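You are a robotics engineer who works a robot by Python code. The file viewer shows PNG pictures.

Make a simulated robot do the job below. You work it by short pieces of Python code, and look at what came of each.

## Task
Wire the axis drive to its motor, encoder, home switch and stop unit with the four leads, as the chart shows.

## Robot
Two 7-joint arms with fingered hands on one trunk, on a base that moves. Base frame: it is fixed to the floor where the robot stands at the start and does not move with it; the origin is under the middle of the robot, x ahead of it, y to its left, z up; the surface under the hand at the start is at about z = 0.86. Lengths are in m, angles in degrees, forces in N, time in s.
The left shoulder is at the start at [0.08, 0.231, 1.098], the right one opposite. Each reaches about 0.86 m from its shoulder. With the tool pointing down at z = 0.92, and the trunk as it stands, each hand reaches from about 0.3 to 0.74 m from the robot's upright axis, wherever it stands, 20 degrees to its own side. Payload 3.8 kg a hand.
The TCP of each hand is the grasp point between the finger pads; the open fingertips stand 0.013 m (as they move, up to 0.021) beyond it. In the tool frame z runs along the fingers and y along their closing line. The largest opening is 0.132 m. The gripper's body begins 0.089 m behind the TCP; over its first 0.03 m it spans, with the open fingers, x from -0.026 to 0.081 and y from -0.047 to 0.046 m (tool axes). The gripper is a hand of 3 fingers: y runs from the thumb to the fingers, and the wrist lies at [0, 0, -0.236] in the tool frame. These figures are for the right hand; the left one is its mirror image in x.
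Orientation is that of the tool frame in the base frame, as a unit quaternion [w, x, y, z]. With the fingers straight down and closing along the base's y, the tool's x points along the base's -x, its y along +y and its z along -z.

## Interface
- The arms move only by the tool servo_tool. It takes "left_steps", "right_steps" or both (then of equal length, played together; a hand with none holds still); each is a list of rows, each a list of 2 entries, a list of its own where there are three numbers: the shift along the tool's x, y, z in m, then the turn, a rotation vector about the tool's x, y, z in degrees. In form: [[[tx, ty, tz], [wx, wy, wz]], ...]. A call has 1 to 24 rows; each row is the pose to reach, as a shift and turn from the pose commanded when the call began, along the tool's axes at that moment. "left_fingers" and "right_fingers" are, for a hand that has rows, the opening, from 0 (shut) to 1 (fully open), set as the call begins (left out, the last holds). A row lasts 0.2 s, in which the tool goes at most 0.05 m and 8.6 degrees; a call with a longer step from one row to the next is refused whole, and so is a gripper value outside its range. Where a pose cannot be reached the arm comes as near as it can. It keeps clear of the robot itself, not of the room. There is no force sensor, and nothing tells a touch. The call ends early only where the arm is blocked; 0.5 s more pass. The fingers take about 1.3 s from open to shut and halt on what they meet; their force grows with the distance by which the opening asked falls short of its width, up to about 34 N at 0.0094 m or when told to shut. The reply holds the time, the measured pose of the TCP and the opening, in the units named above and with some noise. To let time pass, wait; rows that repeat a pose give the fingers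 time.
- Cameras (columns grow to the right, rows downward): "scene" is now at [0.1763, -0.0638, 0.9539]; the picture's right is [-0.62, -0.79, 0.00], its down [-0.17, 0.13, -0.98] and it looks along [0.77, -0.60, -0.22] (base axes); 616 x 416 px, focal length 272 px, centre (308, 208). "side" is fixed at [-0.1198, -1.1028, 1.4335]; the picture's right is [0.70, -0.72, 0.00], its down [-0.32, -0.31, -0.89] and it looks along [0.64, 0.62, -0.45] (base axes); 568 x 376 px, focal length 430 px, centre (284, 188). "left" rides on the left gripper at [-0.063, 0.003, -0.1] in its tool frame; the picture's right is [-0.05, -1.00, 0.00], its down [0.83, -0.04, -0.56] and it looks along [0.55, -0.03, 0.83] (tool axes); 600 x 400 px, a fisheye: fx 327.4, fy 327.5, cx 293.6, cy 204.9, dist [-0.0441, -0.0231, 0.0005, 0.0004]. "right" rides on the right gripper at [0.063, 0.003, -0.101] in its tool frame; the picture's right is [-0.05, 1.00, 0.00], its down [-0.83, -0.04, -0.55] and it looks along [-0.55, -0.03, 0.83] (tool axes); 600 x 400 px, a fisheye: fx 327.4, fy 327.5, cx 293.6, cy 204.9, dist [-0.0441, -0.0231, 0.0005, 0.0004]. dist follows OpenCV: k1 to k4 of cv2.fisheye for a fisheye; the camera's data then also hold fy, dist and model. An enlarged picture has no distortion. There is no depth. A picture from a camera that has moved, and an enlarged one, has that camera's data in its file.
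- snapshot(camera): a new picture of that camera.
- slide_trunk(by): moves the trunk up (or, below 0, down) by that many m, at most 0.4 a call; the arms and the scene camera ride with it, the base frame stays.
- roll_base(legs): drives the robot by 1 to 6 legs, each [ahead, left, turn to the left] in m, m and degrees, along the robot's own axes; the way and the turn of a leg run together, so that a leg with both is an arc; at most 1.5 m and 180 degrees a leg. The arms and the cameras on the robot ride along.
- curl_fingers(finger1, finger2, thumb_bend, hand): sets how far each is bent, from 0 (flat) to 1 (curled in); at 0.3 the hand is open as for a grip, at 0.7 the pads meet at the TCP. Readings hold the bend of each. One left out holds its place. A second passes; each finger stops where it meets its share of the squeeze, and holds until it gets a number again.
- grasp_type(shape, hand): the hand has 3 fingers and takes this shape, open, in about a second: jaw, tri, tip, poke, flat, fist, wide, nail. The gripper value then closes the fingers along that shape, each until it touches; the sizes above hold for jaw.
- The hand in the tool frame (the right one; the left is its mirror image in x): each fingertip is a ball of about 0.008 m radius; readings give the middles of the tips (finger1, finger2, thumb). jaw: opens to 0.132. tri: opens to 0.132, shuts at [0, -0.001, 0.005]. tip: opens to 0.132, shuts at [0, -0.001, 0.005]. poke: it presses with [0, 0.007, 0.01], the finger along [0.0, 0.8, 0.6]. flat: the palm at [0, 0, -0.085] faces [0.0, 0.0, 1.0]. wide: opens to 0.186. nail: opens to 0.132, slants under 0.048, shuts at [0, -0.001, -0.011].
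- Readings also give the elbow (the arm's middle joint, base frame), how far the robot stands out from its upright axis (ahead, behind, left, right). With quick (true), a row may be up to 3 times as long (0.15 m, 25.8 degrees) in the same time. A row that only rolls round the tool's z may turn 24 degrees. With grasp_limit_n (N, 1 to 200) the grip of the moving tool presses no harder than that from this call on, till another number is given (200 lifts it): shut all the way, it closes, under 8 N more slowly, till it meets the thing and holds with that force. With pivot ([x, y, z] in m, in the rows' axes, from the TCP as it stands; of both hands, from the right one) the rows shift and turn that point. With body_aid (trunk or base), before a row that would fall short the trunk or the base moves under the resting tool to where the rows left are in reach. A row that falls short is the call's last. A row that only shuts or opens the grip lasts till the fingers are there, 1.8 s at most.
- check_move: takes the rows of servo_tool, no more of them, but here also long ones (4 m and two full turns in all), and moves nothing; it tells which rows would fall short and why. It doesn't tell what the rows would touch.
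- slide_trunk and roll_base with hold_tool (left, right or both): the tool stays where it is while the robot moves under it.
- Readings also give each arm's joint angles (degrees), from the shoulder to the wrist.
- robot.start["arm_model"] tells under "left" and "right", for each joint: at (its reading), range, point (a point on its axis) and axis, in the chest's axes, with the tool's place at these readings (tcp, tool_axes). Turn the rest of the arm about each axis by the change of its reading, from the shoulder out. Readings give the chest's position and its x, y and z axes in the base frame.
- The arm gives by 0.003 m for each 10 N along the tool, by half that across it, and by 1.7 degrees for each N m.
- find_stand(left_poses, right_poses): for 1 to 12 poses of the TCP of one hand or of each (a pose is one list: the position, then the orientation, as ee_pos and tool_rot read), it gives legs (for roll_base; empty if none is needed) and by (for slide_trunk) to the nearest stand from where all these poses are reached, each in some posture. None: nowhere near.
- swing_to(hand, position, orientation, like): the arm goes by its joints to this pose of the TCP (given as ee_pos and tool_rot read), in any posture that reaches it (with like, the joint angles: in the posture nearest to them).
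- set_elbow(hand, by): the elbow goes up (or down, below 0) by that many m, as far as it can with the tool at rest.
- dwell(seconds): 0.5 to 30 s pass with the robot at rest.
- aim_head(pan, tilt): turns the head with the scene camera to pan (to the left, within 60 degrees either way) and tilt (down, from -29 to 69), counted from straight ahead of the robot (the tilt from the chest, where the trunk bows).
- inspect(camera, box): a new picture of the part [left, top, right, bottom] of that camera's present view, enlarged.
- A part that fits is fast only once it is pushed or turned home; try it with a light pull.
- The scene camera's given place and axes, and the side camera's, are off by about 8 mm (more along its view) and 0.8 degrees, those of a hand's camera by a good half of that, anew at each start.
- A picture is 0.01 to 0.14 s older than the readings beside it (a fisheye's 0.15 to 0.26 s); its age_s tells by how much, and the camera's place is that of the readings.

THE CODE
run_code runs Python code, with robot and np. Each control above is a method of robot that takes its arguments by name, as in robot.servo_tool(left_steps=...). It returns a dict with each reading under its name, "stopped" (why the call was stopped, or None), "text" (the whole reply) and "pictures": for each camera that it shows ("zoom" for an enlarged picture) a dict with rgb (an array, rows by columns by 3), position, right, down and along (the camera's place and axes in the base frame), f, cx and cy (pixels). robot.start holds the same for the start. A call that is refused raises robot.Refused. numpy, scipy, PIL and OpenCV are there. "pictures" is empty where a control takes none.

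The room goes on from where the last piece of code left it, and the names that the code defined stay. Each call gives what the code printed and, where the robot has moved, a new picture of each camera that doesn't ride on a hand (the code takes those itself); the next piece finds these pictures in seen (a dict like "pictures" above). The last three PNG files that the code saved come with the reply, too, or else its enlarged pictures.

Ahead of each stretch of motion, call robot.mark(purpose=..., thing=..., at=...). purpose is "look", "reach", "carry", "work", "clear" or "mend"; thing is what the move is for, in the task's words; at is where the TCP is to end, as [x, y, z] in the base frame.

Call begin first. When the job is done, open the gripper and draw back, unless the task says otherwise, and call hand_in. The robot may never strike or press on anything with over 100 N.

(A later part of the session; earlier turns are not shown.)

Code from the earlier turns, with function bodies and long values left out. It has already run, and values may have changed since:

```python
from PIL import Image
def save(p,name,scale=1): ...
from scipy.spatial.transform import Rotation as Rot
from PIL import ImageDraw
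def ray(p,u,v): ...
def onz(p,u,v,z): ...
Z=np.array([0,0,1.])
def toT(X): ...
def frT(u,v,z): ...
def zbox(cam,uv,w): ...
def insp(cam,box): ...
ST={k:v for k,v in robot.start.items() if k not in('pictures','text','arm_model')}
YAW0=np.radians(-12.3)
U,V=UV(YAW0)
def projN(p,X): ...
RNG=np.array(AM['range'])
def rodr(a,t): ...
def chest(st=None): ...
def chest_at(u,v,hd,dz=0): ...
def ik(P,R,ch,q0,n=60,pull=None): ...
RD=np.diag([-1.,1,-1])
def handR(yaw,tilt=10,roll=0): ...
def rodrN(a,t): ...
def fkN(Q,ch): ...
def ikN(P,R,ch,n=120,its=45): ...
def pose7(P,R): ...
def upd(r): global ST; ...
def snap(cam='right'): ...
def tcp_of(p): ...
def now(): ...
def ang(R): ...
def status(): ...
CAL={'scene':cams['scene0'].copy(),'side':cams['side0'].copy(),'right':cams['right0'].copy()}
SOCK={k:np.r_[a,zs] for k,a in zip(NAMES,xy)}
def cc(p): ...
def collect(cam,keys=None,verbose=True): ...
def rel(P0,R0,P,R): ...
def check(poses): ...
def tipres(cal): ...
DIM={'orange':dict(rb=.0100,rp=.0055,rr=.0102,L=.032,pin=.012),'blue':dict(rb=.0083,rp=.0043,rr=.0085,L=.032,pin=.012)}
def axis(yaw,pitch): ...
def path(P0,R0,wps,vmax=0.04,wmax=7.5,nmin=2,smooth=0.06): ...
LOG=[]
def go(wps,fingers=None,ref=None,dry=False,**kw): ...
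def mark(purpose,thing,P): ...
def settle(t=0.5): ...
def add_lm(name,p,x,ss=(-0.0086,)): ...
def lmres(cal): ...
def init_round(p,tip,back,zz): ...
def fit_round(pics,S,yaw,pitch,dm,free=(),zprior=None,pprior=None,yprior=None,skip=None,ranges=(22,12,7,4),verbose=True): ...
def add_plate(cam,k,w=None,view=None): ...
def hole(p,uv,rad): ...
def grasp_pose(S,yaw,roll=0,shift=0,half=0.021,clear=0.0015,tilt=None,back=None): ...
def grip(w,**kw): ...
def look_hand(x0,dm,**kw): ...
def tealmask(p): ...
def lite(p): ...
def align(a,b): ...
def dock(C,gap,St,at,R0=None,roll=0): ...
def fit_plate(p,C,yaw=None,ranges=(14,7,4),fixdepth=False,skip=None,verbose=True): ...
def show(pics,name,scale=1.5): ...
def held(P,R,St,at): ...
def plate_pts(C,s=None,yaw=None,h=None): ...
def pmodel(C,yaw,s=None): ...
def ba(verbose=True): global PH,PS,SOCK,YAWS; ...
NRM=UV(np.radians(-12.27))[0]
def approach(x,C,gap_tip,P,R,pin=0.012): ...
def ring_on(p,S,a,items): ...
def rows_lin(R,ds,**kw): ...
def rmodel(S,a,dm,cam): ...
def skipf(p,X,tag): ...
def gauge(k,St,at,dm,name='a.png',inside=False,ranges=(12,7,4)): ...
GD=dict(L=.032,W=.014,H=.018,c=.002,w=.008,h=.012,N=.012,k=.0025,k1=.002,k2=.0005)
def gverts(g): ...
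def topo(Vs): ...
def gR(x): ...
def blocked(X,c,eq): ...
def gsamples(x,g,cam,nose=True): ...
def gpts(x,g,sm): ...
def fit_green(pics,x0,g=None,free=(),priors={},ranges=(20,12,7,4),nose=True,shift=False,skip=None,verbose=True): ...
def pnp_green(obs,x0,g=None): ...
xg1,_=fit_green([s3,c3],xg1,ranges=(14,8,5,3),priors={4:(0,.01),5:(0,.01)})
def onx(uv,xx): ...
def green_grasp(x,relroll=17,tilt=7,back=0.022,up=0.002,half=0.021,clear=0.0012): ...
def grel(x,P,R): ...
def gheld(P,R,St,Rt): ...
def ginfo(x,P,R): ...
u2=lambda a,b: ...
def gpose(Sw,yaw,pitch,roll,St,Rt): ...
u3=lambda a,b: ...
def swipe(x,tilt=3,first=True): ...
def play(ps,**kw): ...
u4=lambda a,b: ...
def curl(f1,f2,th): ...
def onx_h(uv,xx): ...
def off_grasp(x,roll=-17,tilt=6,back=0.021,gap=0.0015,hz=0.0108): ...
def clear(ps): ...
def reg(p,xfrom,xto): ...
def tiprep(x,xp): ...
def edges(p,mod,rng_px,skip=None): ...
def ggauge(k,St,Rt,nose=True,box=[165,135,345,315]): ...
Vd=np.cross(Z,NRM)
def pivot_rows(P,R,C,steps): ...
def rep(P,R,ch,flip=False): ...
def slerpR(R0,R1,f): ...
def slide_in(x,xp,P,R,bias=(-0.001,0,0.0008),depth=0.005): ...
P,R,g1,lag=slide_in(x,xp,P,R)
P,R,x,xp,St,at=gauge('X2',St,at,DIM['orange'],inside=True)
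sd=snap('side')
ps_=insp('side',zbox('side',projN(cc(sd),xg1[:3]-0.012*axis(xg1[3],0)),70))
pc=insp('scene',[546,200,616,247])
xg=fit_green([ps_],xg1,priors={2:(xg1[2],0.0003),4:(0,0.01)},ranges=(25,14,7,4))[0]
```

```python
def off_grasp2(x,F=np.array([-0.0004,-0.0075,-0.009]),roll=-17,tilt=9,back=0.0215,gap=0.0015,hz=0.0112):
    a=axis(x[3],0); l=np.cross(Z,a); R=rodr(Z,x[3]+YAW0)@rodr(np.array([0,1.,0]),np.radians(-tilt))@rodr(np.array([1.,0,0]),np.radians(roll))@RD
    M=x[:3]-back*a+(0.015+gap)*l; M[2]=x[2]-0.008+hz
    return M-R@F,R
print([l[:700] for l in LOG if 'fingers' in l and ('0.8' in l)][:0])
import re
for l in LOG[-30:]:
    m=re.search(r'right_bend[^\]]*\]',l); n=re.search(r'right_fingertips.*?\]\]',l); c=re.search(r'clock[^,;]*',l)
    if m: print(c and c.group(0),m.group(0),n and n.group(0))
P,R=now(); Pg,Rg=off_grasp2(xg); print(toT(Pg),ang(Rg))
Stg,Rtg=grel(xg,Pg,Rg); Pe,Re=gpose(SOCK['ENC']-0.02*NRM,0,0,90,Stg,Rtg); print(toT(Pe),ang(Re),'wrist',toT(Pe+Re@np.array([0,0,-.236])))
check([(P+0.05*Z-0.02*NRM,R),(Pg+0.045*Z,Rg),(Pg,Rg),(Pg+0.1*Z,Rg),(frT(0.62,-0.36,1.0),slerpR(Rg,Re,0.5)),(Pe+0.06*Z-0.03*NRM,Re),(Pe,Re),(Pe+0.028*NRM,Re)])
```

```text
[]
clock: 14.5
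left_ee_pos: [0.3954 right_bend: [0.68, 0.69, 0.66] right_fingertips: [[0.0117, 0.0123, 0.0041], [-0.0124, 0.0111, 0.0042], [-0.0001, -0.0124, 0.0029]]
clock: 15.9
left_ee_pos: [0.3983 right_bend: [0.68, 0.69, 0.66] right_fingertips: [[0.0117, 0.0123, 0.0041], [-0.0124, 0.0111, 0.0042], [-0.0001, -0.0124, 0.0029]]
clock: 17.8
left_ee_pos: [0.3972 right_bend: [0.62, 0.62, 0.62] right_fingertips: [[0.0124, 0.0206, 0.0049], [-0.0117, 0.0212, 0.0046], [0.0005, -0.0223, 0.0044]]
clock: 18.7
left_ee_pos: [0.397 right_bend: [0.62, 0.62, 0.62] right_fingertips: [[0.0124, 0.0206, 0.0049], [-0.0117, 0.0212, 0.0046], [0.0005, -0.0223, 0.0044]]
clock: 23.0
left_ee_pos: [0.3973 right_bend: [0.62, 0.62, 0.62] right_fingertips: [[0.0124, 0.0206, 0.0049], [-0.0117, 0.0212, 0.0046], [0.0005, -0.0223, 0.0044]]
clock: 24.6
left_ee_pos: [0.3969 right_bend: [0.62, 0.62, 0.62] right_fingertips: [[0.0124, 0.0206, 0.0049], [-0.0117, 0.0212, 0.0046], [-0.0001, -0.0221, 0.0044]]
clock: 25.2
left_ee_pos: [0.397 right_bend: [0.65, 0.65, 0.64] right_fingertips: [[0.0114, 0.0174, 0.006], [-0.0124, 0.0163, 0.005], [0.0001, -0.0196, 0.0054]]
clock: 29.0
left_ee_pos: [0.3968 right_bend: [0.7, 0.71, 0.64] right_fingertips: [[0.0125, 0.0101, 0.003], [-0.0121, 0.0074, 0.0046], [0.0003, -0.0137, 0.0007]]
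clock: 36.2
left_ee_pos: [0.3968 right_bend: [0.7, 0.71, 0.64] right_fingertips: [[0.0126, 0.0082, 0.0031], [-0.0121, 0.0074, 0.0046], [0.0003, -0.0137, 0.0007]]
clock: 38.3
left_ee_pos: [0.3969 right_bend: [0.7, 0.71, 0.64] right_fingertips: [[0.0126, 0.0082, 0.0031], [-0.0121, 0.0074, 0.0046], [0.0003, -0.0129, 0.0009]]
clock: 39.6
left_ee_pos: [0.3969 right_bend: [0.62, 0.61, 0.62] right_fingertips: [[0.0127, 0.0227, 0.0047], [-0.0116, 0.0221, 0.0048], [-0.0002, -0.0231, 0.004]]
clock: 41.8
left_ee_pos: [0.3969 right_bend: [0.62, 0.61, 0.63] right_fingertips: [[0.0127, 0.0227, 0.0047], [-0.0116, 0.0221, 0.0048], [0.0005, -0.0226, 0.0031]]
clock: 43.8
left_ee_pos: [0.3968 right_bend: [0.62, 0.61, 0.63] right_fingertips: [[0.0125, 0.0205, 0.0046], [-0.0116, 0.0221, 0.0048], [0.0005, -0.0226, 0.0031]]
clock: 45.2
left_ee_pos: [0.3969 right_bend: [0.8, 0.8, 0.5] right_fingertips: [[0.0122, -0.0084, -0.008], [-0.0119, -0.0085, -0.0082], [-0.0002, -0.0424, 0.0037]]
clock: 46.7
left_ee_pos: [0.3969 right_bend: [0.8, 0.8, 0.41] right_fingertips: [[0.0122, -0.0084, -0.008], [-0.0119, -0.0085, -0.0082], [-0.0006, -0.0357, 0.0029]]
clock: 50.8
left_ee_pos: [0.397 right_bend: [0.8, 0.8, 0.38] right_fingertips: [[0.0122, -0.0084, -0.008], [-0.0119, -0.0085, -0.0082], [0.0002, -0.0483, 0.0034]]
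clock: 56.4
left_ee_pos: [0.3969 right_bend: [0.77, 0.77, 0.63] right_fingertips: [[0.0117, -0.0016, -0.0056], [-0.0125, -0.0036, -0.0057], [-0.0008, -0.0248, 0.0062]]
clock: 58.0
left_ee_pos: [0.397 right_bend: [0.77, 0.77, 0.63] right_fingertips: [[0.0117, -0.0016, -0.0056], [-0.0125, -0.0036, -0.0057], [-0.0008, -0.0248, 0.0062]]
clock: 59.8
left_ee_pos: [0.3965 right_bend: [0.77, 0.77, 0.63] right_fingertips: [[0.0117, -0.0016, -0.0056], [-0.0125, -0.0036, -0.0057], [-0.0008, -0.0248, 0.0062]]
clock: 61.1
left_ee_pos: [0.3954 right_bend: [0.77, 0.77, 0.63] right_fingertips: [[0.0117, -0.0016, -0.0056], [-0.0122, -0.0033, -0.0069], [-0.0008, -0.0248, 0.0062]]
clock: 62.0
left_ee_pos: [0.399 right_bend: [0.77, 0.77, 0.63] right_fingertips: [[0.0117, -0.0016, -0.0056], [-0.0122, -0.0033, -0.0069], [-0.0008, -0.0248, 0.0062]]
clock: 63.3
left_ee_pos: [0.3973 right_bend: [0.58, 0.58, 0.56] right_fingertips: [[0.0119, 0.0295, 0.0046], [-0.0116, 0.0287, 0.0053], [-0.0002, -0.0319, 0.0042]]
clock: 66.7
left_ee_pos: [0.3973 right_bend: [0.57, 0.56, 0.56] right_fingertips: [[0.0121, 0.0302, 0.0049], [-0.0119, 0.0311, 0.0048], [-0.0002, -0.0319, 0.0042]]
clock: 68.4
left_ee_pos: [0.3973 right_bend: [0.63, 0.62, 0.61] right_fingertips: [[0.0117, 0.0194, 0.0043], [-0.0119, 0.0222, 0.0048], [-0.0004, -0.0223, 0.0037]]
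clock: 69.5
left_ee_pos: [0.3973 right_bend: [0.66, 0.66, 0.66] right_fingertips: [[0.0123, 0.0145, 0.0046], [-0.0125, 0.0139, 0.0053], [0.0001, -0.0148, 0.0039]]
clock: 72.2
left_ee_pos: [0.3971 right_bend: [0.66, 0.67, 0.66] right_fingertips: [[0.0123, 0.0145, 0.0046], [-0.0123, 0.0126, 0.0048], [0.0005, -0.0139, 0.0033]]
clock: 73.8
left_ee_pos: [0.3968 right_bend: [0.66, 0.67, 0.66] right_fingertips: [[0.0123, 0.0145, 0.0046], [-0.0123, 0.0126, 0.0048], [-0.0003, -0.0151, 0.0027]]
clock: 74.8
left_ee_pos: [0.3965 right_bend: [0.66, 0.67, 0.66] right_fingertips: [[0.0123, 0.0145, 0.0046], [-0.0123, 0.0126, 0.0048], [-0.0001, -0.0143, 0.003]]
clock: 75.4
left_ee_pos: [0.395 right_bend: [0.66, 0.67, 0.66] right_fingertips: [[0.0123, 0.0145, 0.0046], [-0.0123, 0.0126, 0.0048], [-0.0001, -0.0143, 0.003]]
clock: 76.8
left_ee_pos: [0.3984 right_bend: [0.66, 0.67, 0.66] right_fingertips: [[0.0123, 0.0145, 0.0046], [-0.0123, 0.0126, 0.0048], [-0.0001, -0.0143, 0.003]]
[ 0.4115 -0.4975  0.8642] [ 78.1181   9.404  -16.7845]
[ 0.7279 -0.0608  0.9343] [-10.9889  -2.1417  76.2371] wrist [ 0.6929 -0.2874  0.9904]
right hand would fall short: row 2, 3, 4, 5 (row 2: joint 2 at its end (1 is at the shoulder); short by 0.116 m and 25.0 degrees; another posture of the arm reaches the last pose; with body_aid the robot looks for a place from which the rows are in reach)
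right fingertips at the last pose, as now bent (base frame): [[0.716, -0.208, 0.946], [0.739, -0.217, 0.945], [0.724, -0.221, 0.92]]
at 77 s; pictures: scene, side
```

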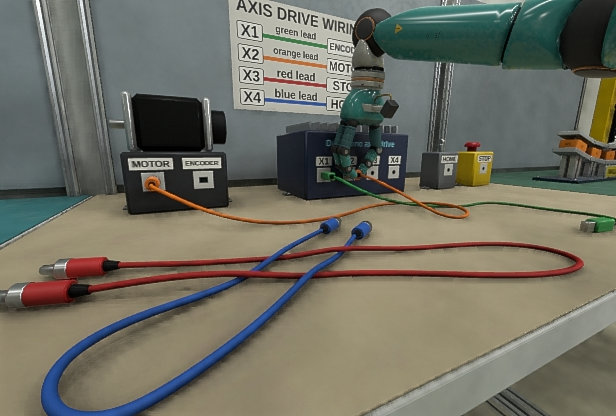

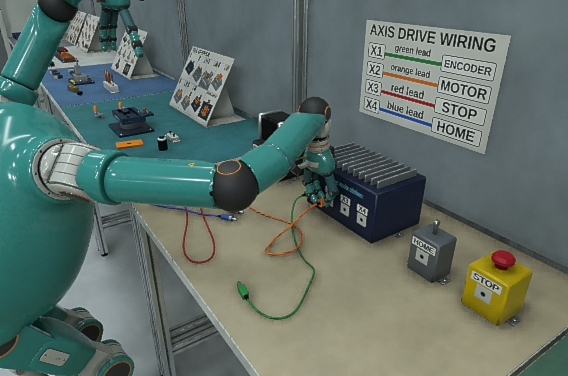

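```python
Pg,Rg=off_grasp2(xg,F=np.array([0.0001,-0.0084,-0.0081]))
for name,(p_,r_) in dict(grasp=(Pg,Rg),hover=(Pg+0.045*Z,Rg),enc=(Pe,Re)).items():
    Q,mg,pts=ikN(p_,r_,chest(),n=200)
    o=np.argsort(pts[:,3,2]); print(name,len(Q))
    for i in o[::max(1,len(o)//14)]: print('  ',np.round(Q[i]).astype(int).tolist(),'mg %.0f'%mg[i],'elbow',np.round(toT(pts[i,3]),3))
print('shoulder',toT(pts[0,1]),toT(pts[0,2]))
```

```text
grasp 56
   [-30, 45, 75, 128, -92, 95, 13] mg 16 elbow [ 0.062 -0.498  0.972]
   [-39, 47, 74, 128, -88, 85, 13] mg 16 elbow [ 0.046 -0.503  1.019]
   [102, 47, 106, 128, -81, -115, 53] mg 0 elbow [ 0.543 -0.308  1.05 ]
   [102, 47, 106, 128, 99, 115, -127] mg 0 elbow [ 0.543 -0.308  1.05 ]
   [103, 47, 106, 128, -81, -115, 53] mg 0 elbow [ 0.543 -0.308  1.052]
   [114, 50, 107, 128, 94, 103, -129] mg 12 elbow [ 0.543 -0.306  1.113]
   [-66, 54, 73, 127, -78, 59, 10] mg 0 elbow [ 0.045 -0.5    1.149]
   [-66, 54, 73, 127, -78, 59, 10] mg 0 elbow [ 0.045 -0.5    1.149]
   [-66, 54, 73, 127, -78, 59, 10] mg 0 elbow [ 0.045 -0.5    1.149]
   [129, 54, 107, 127, -91, -89, 51] mg 17 elbow [ 0.528 -0.31   1.18 ]
   [137, 56, 106, 127, 87, 81, -129] mg 17 elbow [ 0.512 -0.315  1.216]
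   [145, 58, 106, 127, -96, -73, 52] mg 17 elbow [ 0.493 -0.322  1.248]
   [170, 63, 101, 127, -106, -52, 57] mg 0 elbow [ 0.418 -0.349  1.319]
   [170, 63, 101, 127, 74, 52, -123] mg 0 elbow [ 0.418 -0.349  1.319]
hover 54
   [-33, 49, 82, 127, -85, 98, 16] mg 17 elbow [ 0.069 -0.51   1.001]
   [-42, 50, 82, 127, -82, 89, 15] mg 17 elbow [ 0.053 -0.51   1.04 ]
   [109, 49, 98, 127, -89, -115, 53] mg 0 elbow [ 0.544 -0.309  1.092]
   [109, 49, 98, 127, -89, -115, 53] mg 0 elbow [ 0.544 -0.309  1.092]
   [109, 49, 98, 127, 91, 115, -127] mg 0 elbow [ 0.544 -0.309  1.092]
   [-54, 52, 82, 127, -78, 77, 13] mg 12 elbow [ 0.04  -0.505  1.099]
   [-64, 53, 82, 126, -73, 68, 10] mg 2 elbow [ 0.039 -0.498  1.146]
   [-66, 53, 82, 126, -73, 67, 10] mg 0 elbow [ 0.039 -0.496  1.153]
   [-66, 53, 82, 126, -73, 67, 10] mg 0 elbow [ 0.039 -0.496  1.153]
   [-66, 53, 82, 126, -73, 67, 10] mg 0 elbow [ 0.039 -0.496  1.153]
   [123, 51, 98, 127, -94, -102, 53] mg 13 elbow [ 0.537 -0.3    1.158]
   [128, 51, 98, 127, -95, -97, 53] mg 17 elbow [ 0.531 -0.299  1.181]
   [135, 52, 98, 127, -98, -90, 54] mg 17 elbow [ 0.52  -0.298  1.213]
   [143, 53, 98, 126, -100, -83, 55] mg 18 elbow [ 0.504 -0.299  1.245]
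   [147, 54, 98, 126, -102, -79, 56] mg 18 elbow [ 0.494 -0.3    1.26 ]
   [161, 55, 97, 126, 73, 66, -120] mg 9 elbow [ 0.45  -0.309  1.311]
   [170, 56, 96, 126, 69, 59, -118] mg 0 elbow [ 0.421 -0.316  1.334]
   [170, 56, 96, 126, 69, 59, -118] mg 0 elbow [ 0.421 -0.316  1.334]
enc 106
   [55, 69, -21, 91, 137, -49, -68] mg 27 elbow [ 0.438 -0.442  0.966]
   [57, 72, -26, 91, -38, 47, 109] mg 53 elbow [ 0.44  -0.446  0.982]
   [61, 76, -34, 91, 150, -44, -77] mg 14 elbow [ 0.443 -0.451  1.004]
   [67, 80, -45, 92, -19, 41, 95] mg 52 elbow [ 0.447 -0.453  1.031]
   [69, 81, -49, 92, 164, -41, -87] mg 0 elbow [ 0.448 -0.453  1.038]
   [92, 86, -82, 92, 9, 40, 74] mg 52 elbow [ 0.46  -0.443  1.096]
   [101, 86, -94, 92, -164, -41, -112] mg 0 elbow [ 0.464 -0.437  1.112]
   [101, 86, -94, 92, -164, -41, -112] mg 0 elbow [ 0.464 -0.437  1.112]
   [108, 86, -104, 92, 22, 42, 63] mg 43 elbow [ 0.468 -0.43   1.126]
   [114, 85, -112, 92, 27, 43, 60] mg 35 elbow [ 0.471 -0.424  1.138]
   [-58, 139, 55, 82, 37, 50, 57] mg 8 elbow [ 0.463 -0.396  1.149]
   [-51, 141, 44, 82, -135, -52, -128] mg 6 elbow [ 0.468 -0.382  1.164]
   [136, 21, 147, 91, 114, 112, 36] mg 0 elbow [ 0.533 -0.113  1.173]
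   [136, 21, 147, 91, 114, 112, 36] mg 0 elbow [ 0.533 -0.113  1.173]
   [-43, 147, 29, 83, 57, 58, 46] mg 0 elbow [ 0.475 -0.354  1.185]
   [136, 75, -147, 91, -129, -53, -137] mg 0 elbow [ 0.491 -0.376  1.192]
shoulder [ 0.2355 -0.2105  1.0775] [ 0.2973 -0.2836  1.0907]
at 77 s; pictures: none, as the robot has not moved
```

```python
def iktrack(q,poses,ch,k=0.0):
    out=[]
    for P_,R_ in poses:
        Q=q[None].astype(float).copy()
        for it in range(25):
            p,r,pts,axs=fkN(Q,ch); e=np.c_[P_-p,0.2*Rot.from_matrix(R_@r.transpose(0,2,1)).as_rotvec()]
            J=np.concatenate([np.cross(axs,p[:,None]-pts),0.2*axs],2).transpose(0,2,1)[0]
            Ji=J.T@np.linalg.inv(J@J.T+1e-4*np.eye(6)); dq=Ji@e[0]
            if k and it<5: dq+=(np.eye(7)-Ji@J)@(-k*((Q[0]-RNG.mean(1))/(np.ptp(RNG,axis=1)/2))**3)
            Q=np.clip(Q+np.degrees(dq),RNG[:,0],RNG[:,1])
        q=Q[0]; out.append((q,np.linalg.norm(e),pts[0]))
    return out
ch=chest(); q0=np.array(ST['right_joint angles'])
Pu=P+0.06*Z-0.035*NRM
q1=iktrack(q0,[(Pu,R)],ch)[-1][0]
Ph=Pg+0.085*Z
q2=iktrack(np.array([-38,49,82,127,-84,93,15.]),[(Ph,Rg)],ch)[-1][0]; print(np.round(q1),np.round(q2))
Qs=q1+np.linspace(0,1,9)[:,None]*(q2-q1); p,r,pts,axs=fkN(Qs,ch)
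for a,b,c in zip(p,r,pts): print('tcp',np.round(toT(a),3),np.round(ang(b)),'elbow',np.round(toT(c[3]),3),'wrist',np.round(toT(c[5]),3))
ps=path(Pg,Rg,[(Pg+0.06*Z,Rg),(frT(0.60,-0.42,0.99),slerpR(Rg,Re,0.55)),(frT(0.68,-0.2,0.99),Re),(Pe,Re)])
for k in (0,0.05):
    print('k',k)
    for q,e,pt in iktrack(q2,[(Pg,Rg)]+ps,ch,k)[::2]: print('  ',np.round(q).astype(int).tolist(),'%.4f'%e,np.round(toT(pt[3]),3),np.round(toT(pt[5]),3))
```

```text
[ 77.  93. -29.  89. -89. 101. 117.] [-40.  53.  89. 125. -78.  97.  17.]
tcp [ 0.712 -0.351  0.978] [ 3.  9. -0.] elbow [ 0.421 -0.473  1.113] wrist [ 0.676 -0.351  1.212]
tcp [ 0.693 -0.318  0.94 ] [20.  8.  4.] elbow [ 0.419 -0.478  1.074] wrist [ 0.668 -0.345  1.173]
tcp [ 0.667 -0.302  0.909] [35. 11.  9.] elbow [ 0.402 -0.487  1.034] wrist [ 0.65  -0.357  1.138]
tcp [ 0.636 -0.306  0.888] [47. 16. 11.] elbow [ 0.369 -0.5    0.998] wrist [ 0.622 -0.385  1.11 ]
tcp [ 0.601 -0.328  0.876] [56. 22. 10.] elbow [ 0.322 -0.513  0.972] wrist [ 0.581 -0.423  1.091]
tcp [ 0.562 -0.364  0.874] [62. 26.  5.] elbow [ 0.263 -0.525  0.961] wrist [ 0.528 -0.465  1.085]
tcp [ 0.516 -0.41   0.884] [66. 26. -2.] elbow [ 0.196 -0.532  0.969] wrist [ 0.465 -0.502  1.096]
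tcp [ 0.464 -0.457  0.909] [ 70.  21. -10.] elbow [ 0.129 -0.53   0.996] wrist [ 0.398 -0.523  1.126]
tcp [ 0.41  -0.497  0.95 ] [ 78.   9. -17.] elbow [ 0.068 -0.518  1.042] wrist [ 0.337 -0.521  1.173]
k 0
   [-36, 46, 74, 128, -90, 89, 13] 0.0000 [ 0.051 -0.502  1.001] [ 0.337 -0.521  1.088]
   [-37, 53, 81, 124, -82, 94, 20] 0.0000 [ 0.076 -0.519  1.028] [ 0.355 -0.523  1.134]
   [-37, 64, 81, 115, -74, 97, 30] 0.0000 [ 0.127 -0.539  1.059] [ 0.407 -0.533  1.164]
   [-36, 76, 77, 103, -65, 97, 40] 0.0000 [ 0.184 -0.547  1.086] [ 0.47  -0.547  1.173]
   [-35, 86, 72, 90, -55, 97, 46] 0.0000 [ 0.237 -0.544  1.109] [ 0.529 -0.562  1.174]
   [-34, 96, 63, 77, -42, 96, 51] 0.0000 [ 0.285 -0.532  1.13 ] [ 0.579 -0.572  1.166]
   [-35, 103, 56, 72, -27, 92, 57] 0.0000 [ 0.317 -0.518  1.146] [ 0.613 -0.561  1.146]
   [-37, 107, 51, 75, -13, 84, 64] 0.0000 [ 0.336 -0.508  1.154] [ 0.632 -0.528  1.117]
   [-40, 111, 47, 80, 1, 73, 68] 0.0000 [ 0.353 -0.497  1.159] [ 0.642 -0.485  1.084]
   [-43, 117, 46, 85, 16, 63, 68] 0.0000 [ 0.377 -0.48   1.165] [ 0.649 -0.432  1.052]
   [-49, 126, 47, 87, 29, 56, 62] 0.0000 [ 0.416 -0.447  1.167] [ 0.666 -0.368  1.023]
   [-55, 137, 51, 83, 38, 51, 56] 0.0000 [ 0.457 -0.402  1.157] [ 0.688 -0.301  0.996]
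k 0.05
   [-37, 47, 74, 128, -89, 88, 13] 0.0000 [ 0.05  -0.502  1.005] [ 0.337 -0.521  1.088]
   [-39, 53, 81, 124, -81, 92, 19] 0.0000 [ 0.073 -0.519  1.036] [ 0.355 -0.523  1.134]
   [-39, 65, 82, 115, -73, 95, 30] 0.0000 [ 0.125 -0.539  1.067] [ 0.407 -0.533  1.164]
   [-37, 76, 78, 103, -65, 97, 40] 0.0000 [ 0.184 -0.547  1.088] [ 0.47  -0.547  1.173]
   [-33, 86, 71, 90, -56, 98, 47] 0.0000 [ 0.238 -0.544  1.104] [ 0.529 -0.562  1.174]
   [-28, 95, 60, 77, -44, 98, 53] 0.0000 [ 0.286 -0.533  1.121] [ 0.579 -0.572  1.166]
   [-24, 102, 47, 72, -30, 93, 59] 0.0000 [ 0.317 -0.52   1.136] [ 0.613 -0.561  1.146]
   [-21, 106, 37, 75, -15, 84, 66] 0.0000 [ 0.334 -0.511  1.146] [ 0.632 -0.528  1.117]
   [-20, 112, 28, 81, 2, 73, 68] 0.0000 [ 0.353 -0.497  1.161] [ 0.642 -0.485  1.084]
   [-26, 120, 24, 86, 23, 64, 63] 0.0000 [ 0.383 -0.47   1.182] [ 0.649 -0.432  1.052]
   [-36, 131, 29, 87, 39, 59, 55] 0.0000 [ 0.424 -0.428  1.19 ] [ 0.666 -0.368  1.023]
   [-46, 142, 36, 83, 49, 56, 50] 0.0000 [ 0.464 -0.38   1.178] [ 0.688 -0.301  0.996]
at 77 s; pictures: none, as the robot has not moved
```

```python
def best_nat(P_,R_,ch,q0=np.array([70,100,-40,100,-70,70,70.])):
    Q,mg,pts=ikN(P_,R_,ch,n=60,its=35)
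    k=(Q[:,2]<10)&(Q[:,5]>0)&(Q[:,0]>10)
    if not k.any(): return 'none'
    i=mg[k].argmax(); return 'mg %2.0f %s'%(mg[k][i],np.round(Q[k][i]).astype(int).tolist())
print(toT(np.r_[ST['robot x, y, heading'][:2],0]))
for u,v,hd in ((0.0,0,0),(-0.04,0,0),(0.0,-0.1,0),(0.0,0,-12),(0.05,0,-12),(0.1,0,-12),(0.1,0,-25),(0.05,-0.1,-25),(0.0,-0.1,-12),(0.1,0,-35)):
    c_=chest_at(u,v,hd); print((u,v,hd),best_nat(Pg,Rg,c_),'|',best_nat(Pg+0.045*Z,Rg,c_),'|',best_nat(Pe+0.025*NRM,Re,c_))
check([(Pu,R),(Pg+0.045*Z,Rg)])
```

```text
[ 0.0964 -0.003   0.    ]
(0.0, 0, 0) mg  2 [78, 145, -91, 119, -53, 37, -1] | none | mg 44 [97, 63, -79, 46, -1, 63, 83]
(-0.04, 0, 0) mg  8 [85, 139, -90, 113, -59, 43, 7] | mg  5 [104, 142, -93, 112, -67, 59, 12] | none
(0.0, -0.1, 0) mg  2 [109, 145, -99, 135, -85, 54, 36] | mg  0 [113, 147, -92, 134, -79, 64, 35] | mg 47 [103, 55, -86, 49, 3, 52, 83]
(0.0, 0, -12) mg 19 [116, 128, -103, 116, -77, 56, 20] | mg 18 [121, 129, -99, 115, -76, 66, 20] | none
(0.05, 0, -12) mg 10 [111, 137, -101, 123, -77, 55, 17] | mg  9 [116, 138, -95, 122, -74, 65, 17] | mg 47 [108, 51, -95, 49, 9, 59, 79]
(0.1, 0, -12) mg  2 [75, 145, -84, 129, -57, 36, 0] | none | mg 66 [100, 62, -81, 71, -3, 48, 84]
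(0.1, 0, -25) mg 20 [72, 125, -63, 124, -69, 45, 17] | mg 20 [136, 126, -108, 124, -78, 69, 21] | mg 45 [109, 37, -89, 47, 1, 59, 83]
(0.05, -0.1, -25) mg 15 [11, 132, 1, 128, -71, 35, 41] | mg 17 [24, 127, -2, 127, -67, 46, 38] | none
(0.0, -0.1, -12) mg 14 [46, 131, -41, 130, -72, 35, 39] | mg 15 [59, 132, -44, 129, -66, 45, 35] | none
(0.1, 0, -35) mg 28 [40, 84, -2, 116, -91, 83, 26] | mg 29 [46, 89, -3, 115, -85, 85, 27] | none
right hand would fall short: row 2 (row 2: joint 2 at its end (1 is at the shoulder); short by 0.118 m and 27.0 degrees; another posture of the arm reaches the last pose; with body_aid the robot looks for a place from which the rows are in reach)
right fingertips at the last pose, as now bent (base frame): [[0.278, -0.577, 0.899], [0.288, -0.555, 0.903], [0.307, -0.577, 0.911]]
at 77 s; pictures: scene, side
```

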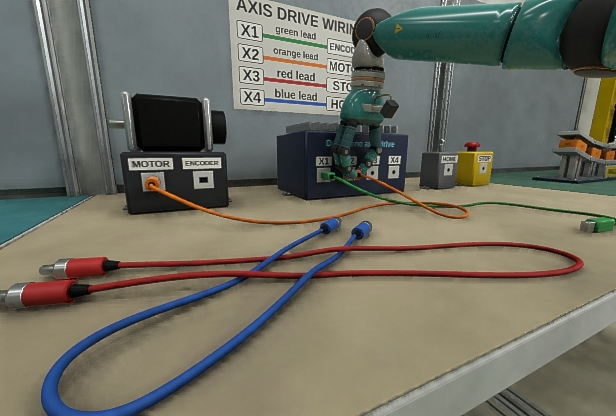

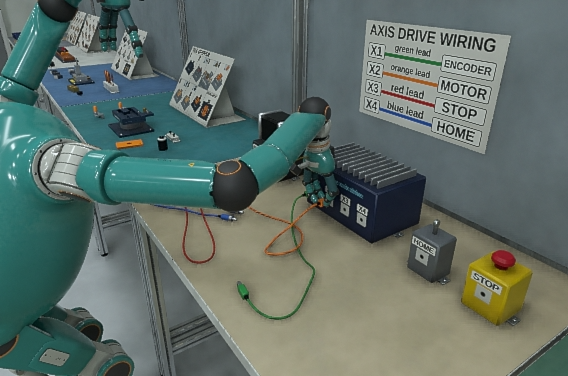

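```python
pa=insp('side',[0,170,310,376]); save(pa,'a.png',2.0)
c=cc(pa); im=Image.open('a.png'); d=ImageDraw.Draw(im)
B=np.r_[ST['robot x, y, heading'][:2],0]
for r_,z_,col in((0.28,0.0,'yellow'),(0.28,0.15,'red'),(0.35,0.0,'cyan')):
    pts=projN(c,np.array([B+[r_*np.cos(t),r_*np.sin(t),z_] for t in np.linspace(0,2*np.pi,60)]))*2; d.line([tuple(a) for a in pts],fill=col)
for u_ in(0.35,0.40,0.45):
    pts=projN(c,np.array([frT(u_,v_,0) for v_ in np.linspace(0.4,-0.9,30)]))*2; d.line([tuple(a) for a in pts],fill='magenta')
for v_ in (0.14,0.10):
    pts=projN(c,np.array([frT(0.38,v_,z_) for z_ in np.linspace(0,0.85,30)]))*2; d.line([tuple(a) for a in pts],fill='lime')
im.save('a.png')
print(robot.start['stands out'])
```

```text
[0.401, 0.28, 0.29, 0.562]
at 77 s; pictures: a.png
```

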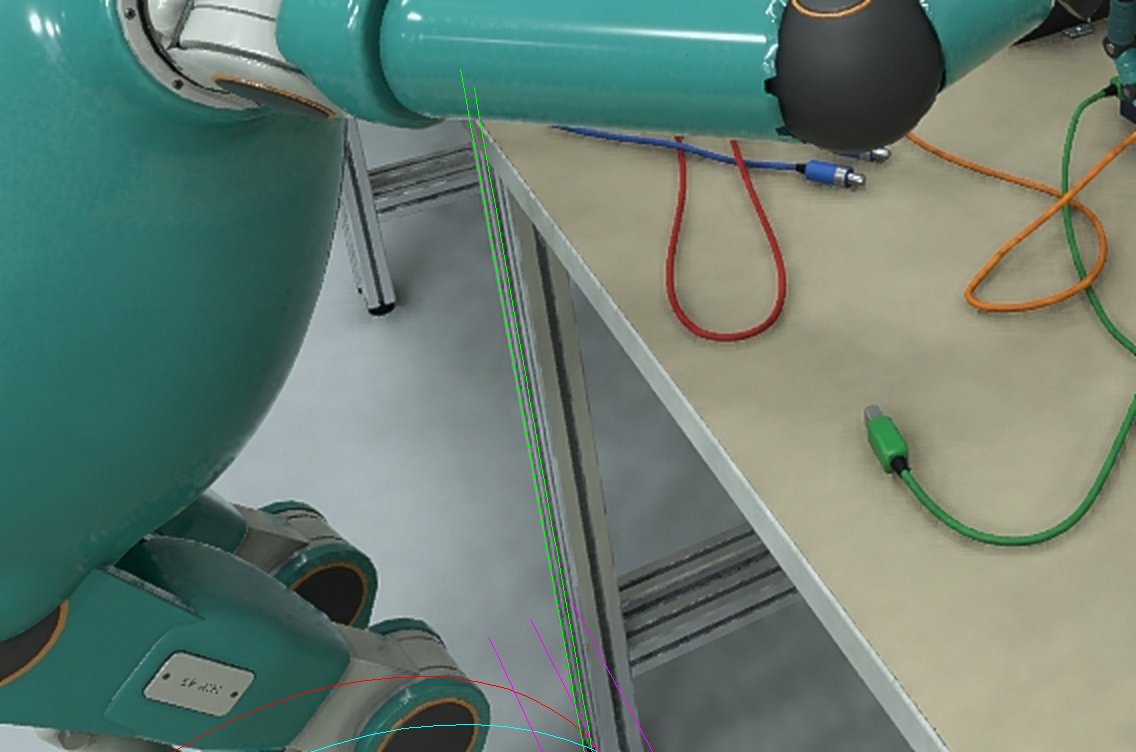

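```python
o1_,d1=ray(c,438/2,742/2); o2_,d2=ray(c,333/2,597/2)
# right knee's outer face and left knee's inner face have equal x and z in the robot frame
A=np.array([[d1[0],-d2[0]],[d1[2],-d2[2]]]); print(np.linalg.cond(A))
for yR in (-0.12,-0.15,-0.18,-0.21):
    t=(B[1]+yR-o1_[1])/d1[1]; K1=o1_+t*d1; t2=(K1[2]-o2_[2])/d2[2]; K2=o2_+t2*d2
    print(yR,np.round(K1-B,3),np.round(K2-B,3),'hub radius',np.round(58/2/c['f']*t*(d1@np.array(c['along'])),3))
# table leg: two points on its axis
for px in ((552,260),(606,740)):
    o,d=ray(c,px[0]/2,px[1]/2); print([np.round(toT(o+d*(u_-o@U)/(d@U)),3) for u_ in(0.38,0.40,0.42,0.44)])
print([np.round(toT(onz(c,379/2,310/2,0)),3)])
```

```text
215.131333783469
-0.12 [ 0.103 -0.12   0.393] [0.114 0.092 0.393] hub radius 0.046
-0.15 [ 0.093 -0.15   0.426] [0.104 0.056 0.426] hub radius 0.045
-0.18 [ 0.084 -0.18   0.458] [0.094 0.019 0.458] hub radius 0.043
-0.21 [ 0.074 -0.21   0.491] [ 0.084 -0.018  0.491] hub radius 0.042
[array([ 0.38 , -0.06 ,  0.771]), array([0.4  , 0.022, 0.719]), array([0.42 , 0.104, 0.666]), array([0.44 , 0.186, 0.614])]
[array([0.38 , 0.032, 0.166]), array([0.4  , 0.121, 0.066]), array([ 0.42 ,  0.21 , -0.034]), array([ 0.44 ,  0.3  , -0.134])]
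[array([0.405, 1.164, 0.   ])]
at 77 s; pictures: none, as the robot has not moved
```

```python
pl=snap('left'); save(pl,'a.png',1.8); print(pl['position'],pl['along'])
pb=insp('side',[0,0,170,113]); save(pb,'b.png',1.6); print(CAL)
```

```text
[ 0.4607 -0.0696  1.372 ] [-0.5545 -0.0291 -0.8316]
{'scene': array([ 0.0039, -0.008 ,  0.0075,  0.0069, -0.0073, -0.0045]), 'side': array([ 0.0045, -0.0013,  0.0098,  0.0046,  0.0052,  0.0024]), 'right': array([ 0.0018, -0.0007,  0.0009,  0.0042,  0.0015, -0.0028])}
at 77 s; pictures: a.png, b.png
```

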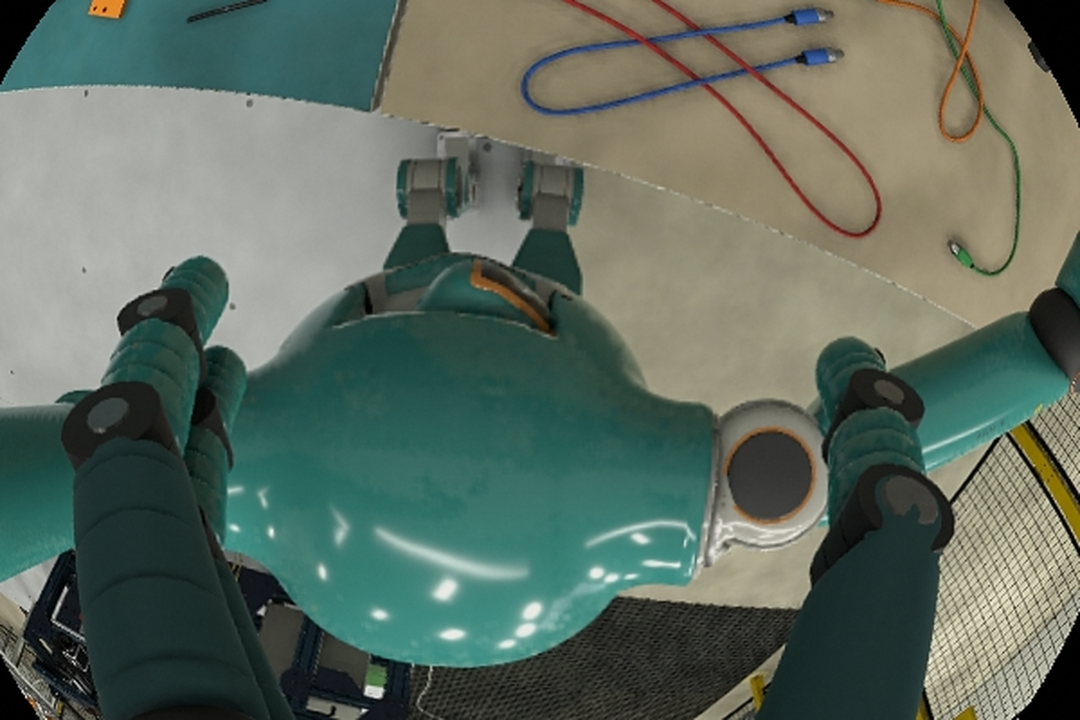

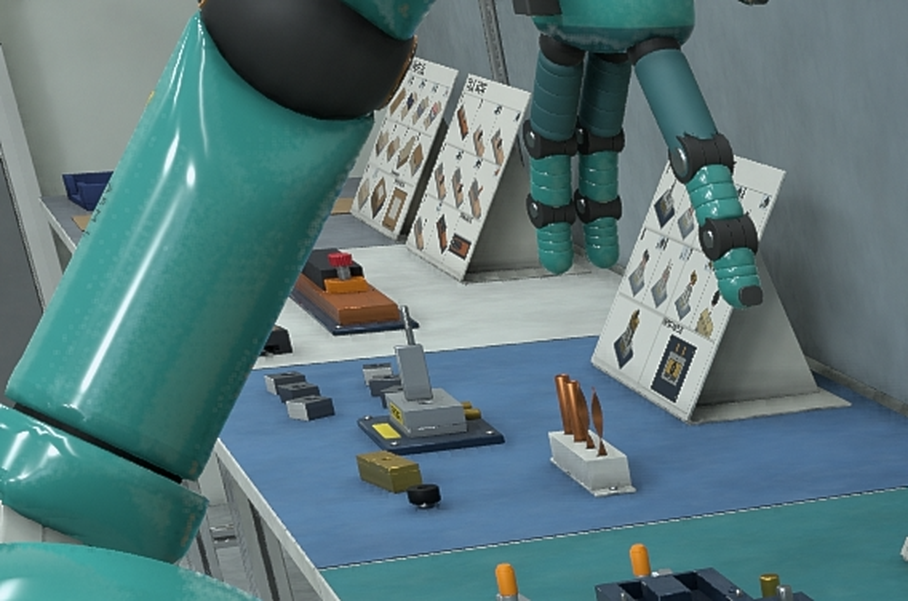

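```python
B=np.r_[0.096,-0.022,0]
def pre(pose,hd,d=np.zeros(3)):
    """where a pose lies now, relative to the robot, if the base is then turned by hd and shifted by d"""
    Q=rodr(Z,np.radians(-hd)); return B+Q@(pose[0]-B-d),Q@pose[1]
P,R=now(); Pu=P+0.045*Z-0.012*NRM
for hd,d in((-22,np.zeros(3)),(-25,np.zeros(3)),(-22,-0.03*Vd)):
    seq=[(Pg+0.06*Z,Rg),(Pg,Rg),(Pg+0.06*Z,Rg),(frT(0.56,-0.42,0.99),slerpR(Rg,Re,0.5)),(frT(0.67,-0.2,0.99),Re),(Pe,Re),(Pe+0.028*NRM,Re)]
    print(hd,d); check([(Pu,R)]+[pre(s,hd,d) for s in seq])
```

```text
-22 [0. 0. 0.]
every row is in reach
right fingertips at the last pose, as now bent (base frame): [[0.741, 0.038, 0.946], [0.765, 0.038, 0.945], [0.753, 0.03, 0.92]]
-25 [0. 0. 0.]
every row is in reach
right fingertips at the last pose, as now bent (base frame): [[0.738, 0.072, 0.946], [0.761, 0.073, 0.945], [0.75, 0.064, 0.919]]
-22 [-0.0064 -0.0293  0.    ]
every row is in reach
right fingertips at the last pose, as now bent (base frame): [[0.736, 0.068, 0.946], [0.76, 0.068, 0.945], [0.748, 0.059, 0.919]]
at 77 s; pictures: scene, side
```

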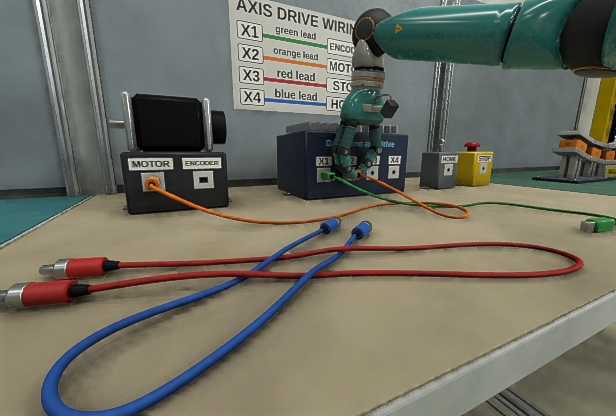

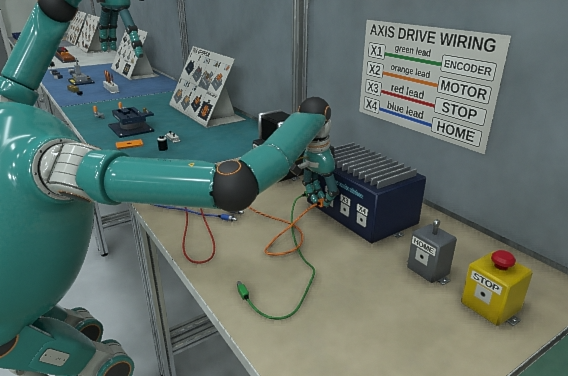

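```python
mark('clear','orange plug in X2',Pu)
P,R=grip(0.26)
Ph,Rh=pre((Pg+0.062*Z,Rg),-22)
mark('reach','green plug for ENCODER',Pg)
wps=[(P+0.04*Z-0.010*NRM,R),(P+0.055*Z-0.05*NRM,slerpR(R,Rh,0.25)),(Ph,Rh)]
go(wps,vmax=0.035,wmax=8,smooth=0.05)
r=upd(robot.roll_base(legs=[[0,0,-22]])); LOG.append(r['text']); print(r['stopped'],r['robot x, y, heading']); status()
P,R=curl(0.8,0.8,0.38)
pa=insp('right',zbox('right',projN(cc(snap('right')),xg[:3]-0.012*axis(xg[3],0)),170))
save(pa,'a.png',1.5); print(projN(cc(pa),xg[:3])*1.5,projN(cc(pa),xg[:3]-0.032*axis(xg[3],0))*1.5)
```

```text
t 78.0 tcp(T) [ 0.7446 -0.3521  0.9185] yaw/tilt/roll [ 2.69  8.57 -0.36] w 0.035 q [75.3, 86.8, -32.4, 83.0, -94.4, 95.5, 114.8] elbow [ 0.4404 -0.4612  1.0835]
  tips [[0.0121, 0.0251, 0.0054], [-0.0125, 0.0256, 0.005], [-0.0004, -0.0263, 0.0046]] [0.6, 0.6, 0.59]
t 81.6 tcp(T) [ 0.5721 -0.3427  0.9256] yaw/tilt/roll [100.26   9.34 -17.01] w 0.0353 q [72.3, 135.1, -59.1, 124.3, -56.6, 49.8, 9.6] elbow [ 0.245  -0.4878  1.246 ]
  off target (mm, T) [-1.39  1.2  -1.26] deg [-0.07 -0.22  0.13] tips [[0.0121, 0.0251, 0.0054], [-0.0125, 0.0256, 0.005], [-0.0004, -0.0263, 0.0046]]
None [0.0988, -0.022, -22.4]
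t 83.2 tcp(T) [ 0.4083 -0.4957  0.9258] yaw/tilt/roll [ 77.99   9.33 -16.96] w 0.0353 q [72.3, 135.1, -59.1, 124.3, -56.5, 49.8, 9.6] elbow [ 0.0546 -0.5043  1.2475]
t 84.5 tcp(T) [ 0.4079 -0.496   0.9257] yaw/tilt/roll [ 77.96   9.32 -16.94] w 0.041 q [72.3, 135.1, -59.0, 124.3, -56.6, 49.9, 9.6] elbow [ 0.0495 -0.5035  1.2444]
  tips [[0.0115, -0.0083, -0.0077], [-0.0113, -0.0088, -0.0083], [-0.0004, -0.0616, 0.0046]] [0.8, 0.8, 0.39]
[484.8544 587.8398] [444.0906 321.622 ]
at 84 s; pictures: scene, side, a.png
```

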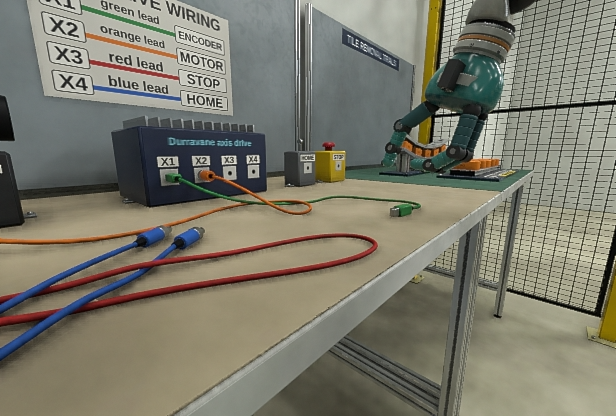

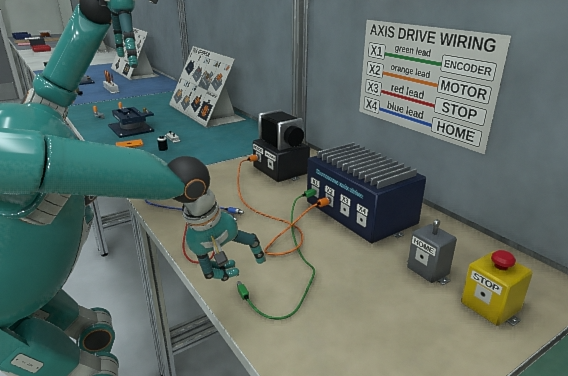

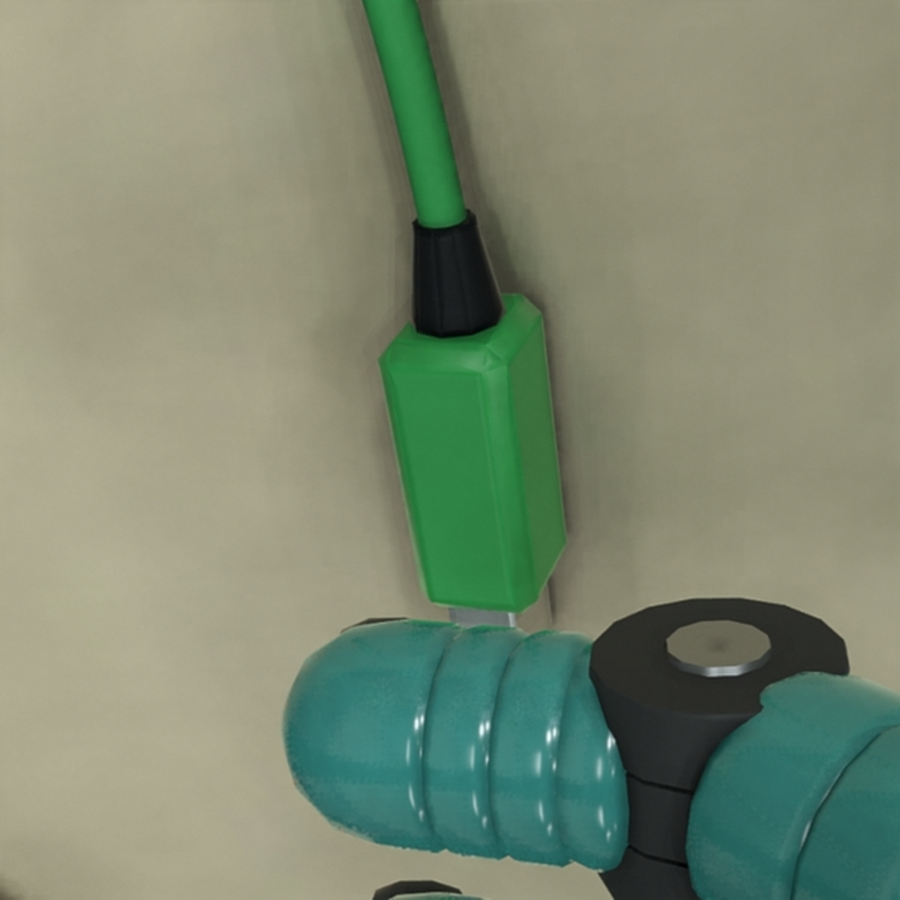

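```python
sc=snap('scene'); pc=insp('scene',zbox('scene',projN(cc(sc),xg[:3]-0.012*axis(xg[3],0)),70))
x1=fit_green([pa],xg,priors={4:(0,0.01),5:(0,0.05)},ranges=(20,12,7,4),nose=False)[0]; show([pa],'a.png',1.3)
x2=fit_green([pc],x1,priors={4:(0,0.01),5:(0,0.05)},ranges=(30,14,7,4))[0]; show([pc],'b.png',1.5)
x3=fit_green([pa,pc],x1,priors={4:(0,0.01)},ranges=(20,12,7,4),nose=False)[0]
ph=insp('scene',[360,70,520,190]); save(ph,'c.png',1.5)
```

```text
S(T) [ 0.4355 -0.4797  0.868 ] yaw 81.16 pitch 0.26 roll -1.29 {} [] med 0.15 n 65 sig [0.26 0.21 0.42] [0.32 0.51 0.7 ]
S(T) [ 0.4359 -0.4846  0.8707] yaw 80.64 pitch -0.17 roll 0.12 {} [] med 0.13 n 82 sig [0.35 1.7  0.37] [0.3  0.17 0.72]
S(T) [ 0.4343 -0.4808  0.8715] yaw 80.81 pitch 0.02 roll 0.39 {} [] med 0.31 n 91 sig [0.11 0.13 0.08] [0.3  0.22 0.67]
at 84 s; pictures: a.png, b.png, c.png
```

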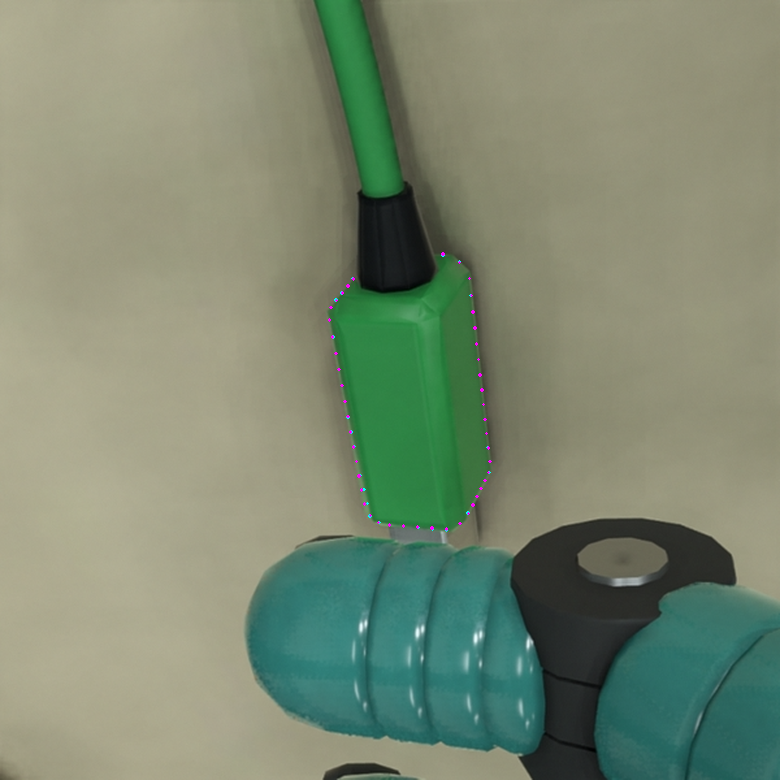

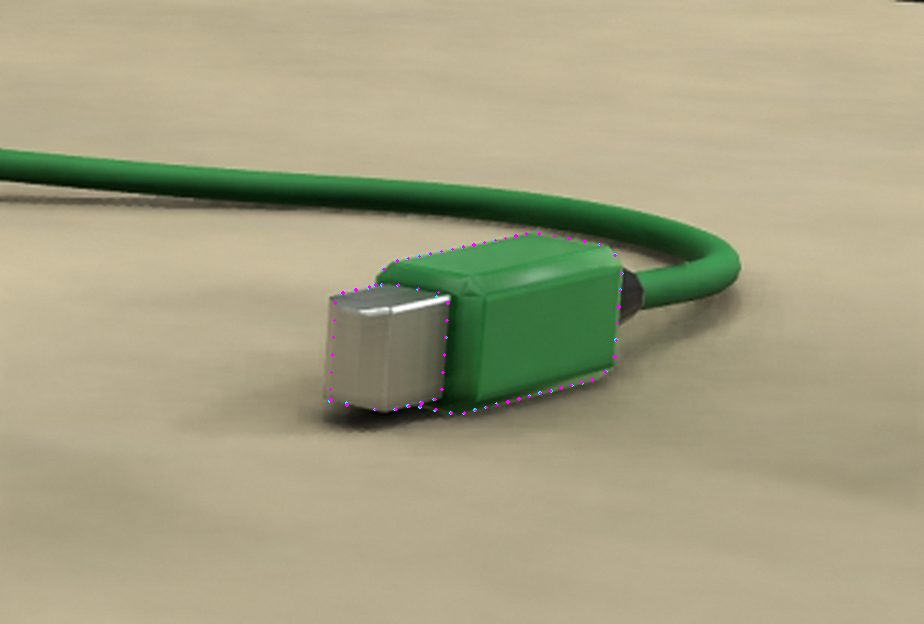

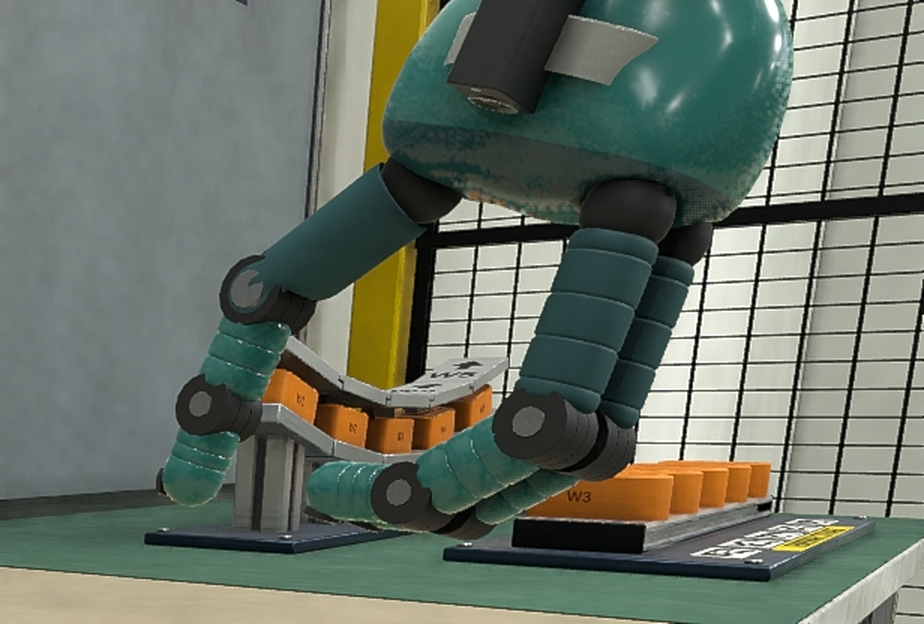

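```python
cam=cc(pa)['position']; d=x1[:3]-cam; xg=x3.copy(); xg[:3]=cam+d*(0.8696-cam[2])/d[2]; xg[3]=np.radians(81); xg[4:]=0
Pg,Rg=off_grasp2(xg,F=np.array([0.0001,-0.0084,-0.0081]),hz=0.012); print(toT(xg[:3]),toT(Pg))
mark('reach','green plug for ENCODER',Pg)
l=np.cross(Z,axis(xg[3],0))
go([(Pg+0.02*Z+0.003*l,Rg),(Pg,Rg)],vmax=0.02)
P,R=settle()
pa=insp('right',[185,125,365,305]); pc=insp('scene',zbox('scene',projN(cc(sc),xg[:3]-0.012*axis(xg[3],0)),70))
x1=fit_green([pa],xg,priors={4:(0,0.01),5:(0,0.05)},ranges=(20,12,7,4))[0]; show([pa],'a.png',1.3); save(pc,'b.png',1.5); ginfo(x1,P,R)
print([np.round(gR(x1).T@(P+R@np.array(t)-x1[:3]),4) for t in ST['right_fingertips']])
```

```text
[ 0.4347 -0.4806  0.8696] [ 0.4097 -0.4967  0.8635]
t 85.7 tcp(T) [ 0.4102 -0.4976  0.8644] yaw/tilt/roll [ 78.45   9.48 -16.86] w 0.0399 q [66.4, 130.1, -63.2, 125.4, -63.9, 40.0, 11.9] elbow [ 0.0762 -0.52    1.2344]
  off target (mm, T) [ 0.44 -0.87  0.85] deg [ 0.04 -0.09  0.21] tips [[0.0115, -0.0083, -0.0077], [-0.0113, -0.0088, -0.0083], [0.0, -0.0601, 0.0038]]
t 86.2 tcp(T) [ 0.41   -0.4976  0.8648] yaw/tilt/roll [ 78.44   9.42 -16.89] w 0.0395 q [66.5, 130.1, -63.2, 125.5, -63.9, 40.0, 11.9] elbow [ 0.0762 -0.52    1.2344]
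  tips [[0.0115, -0.0083, -0.0077], [-0.0113, -0.0088, -0.0083], [0.0, -0.0601, 0.0038]] [0.8, 0.8, 0.34]
S(T) [ 0.4351 -0.4811  0.8702] yaw 81.28 pitch 0.52 roll -0.27 {} [] med 0.14 n 54 sig [0.28 0.24 0.22] [0.38 0.39 0.85]
 in tool [-0.0208 -0.0219  0.0045] rel yaw 2.6 pitch -8.1 roll 17.0
[array([-0.033 ,  0.0166,  0.0029]), array([-0.0106,  0.0163,  0.0069]), array([-0.0224, -0.0363,  0.0085])]
at 86 s; pictures: scene, side, a.png, b.png
```

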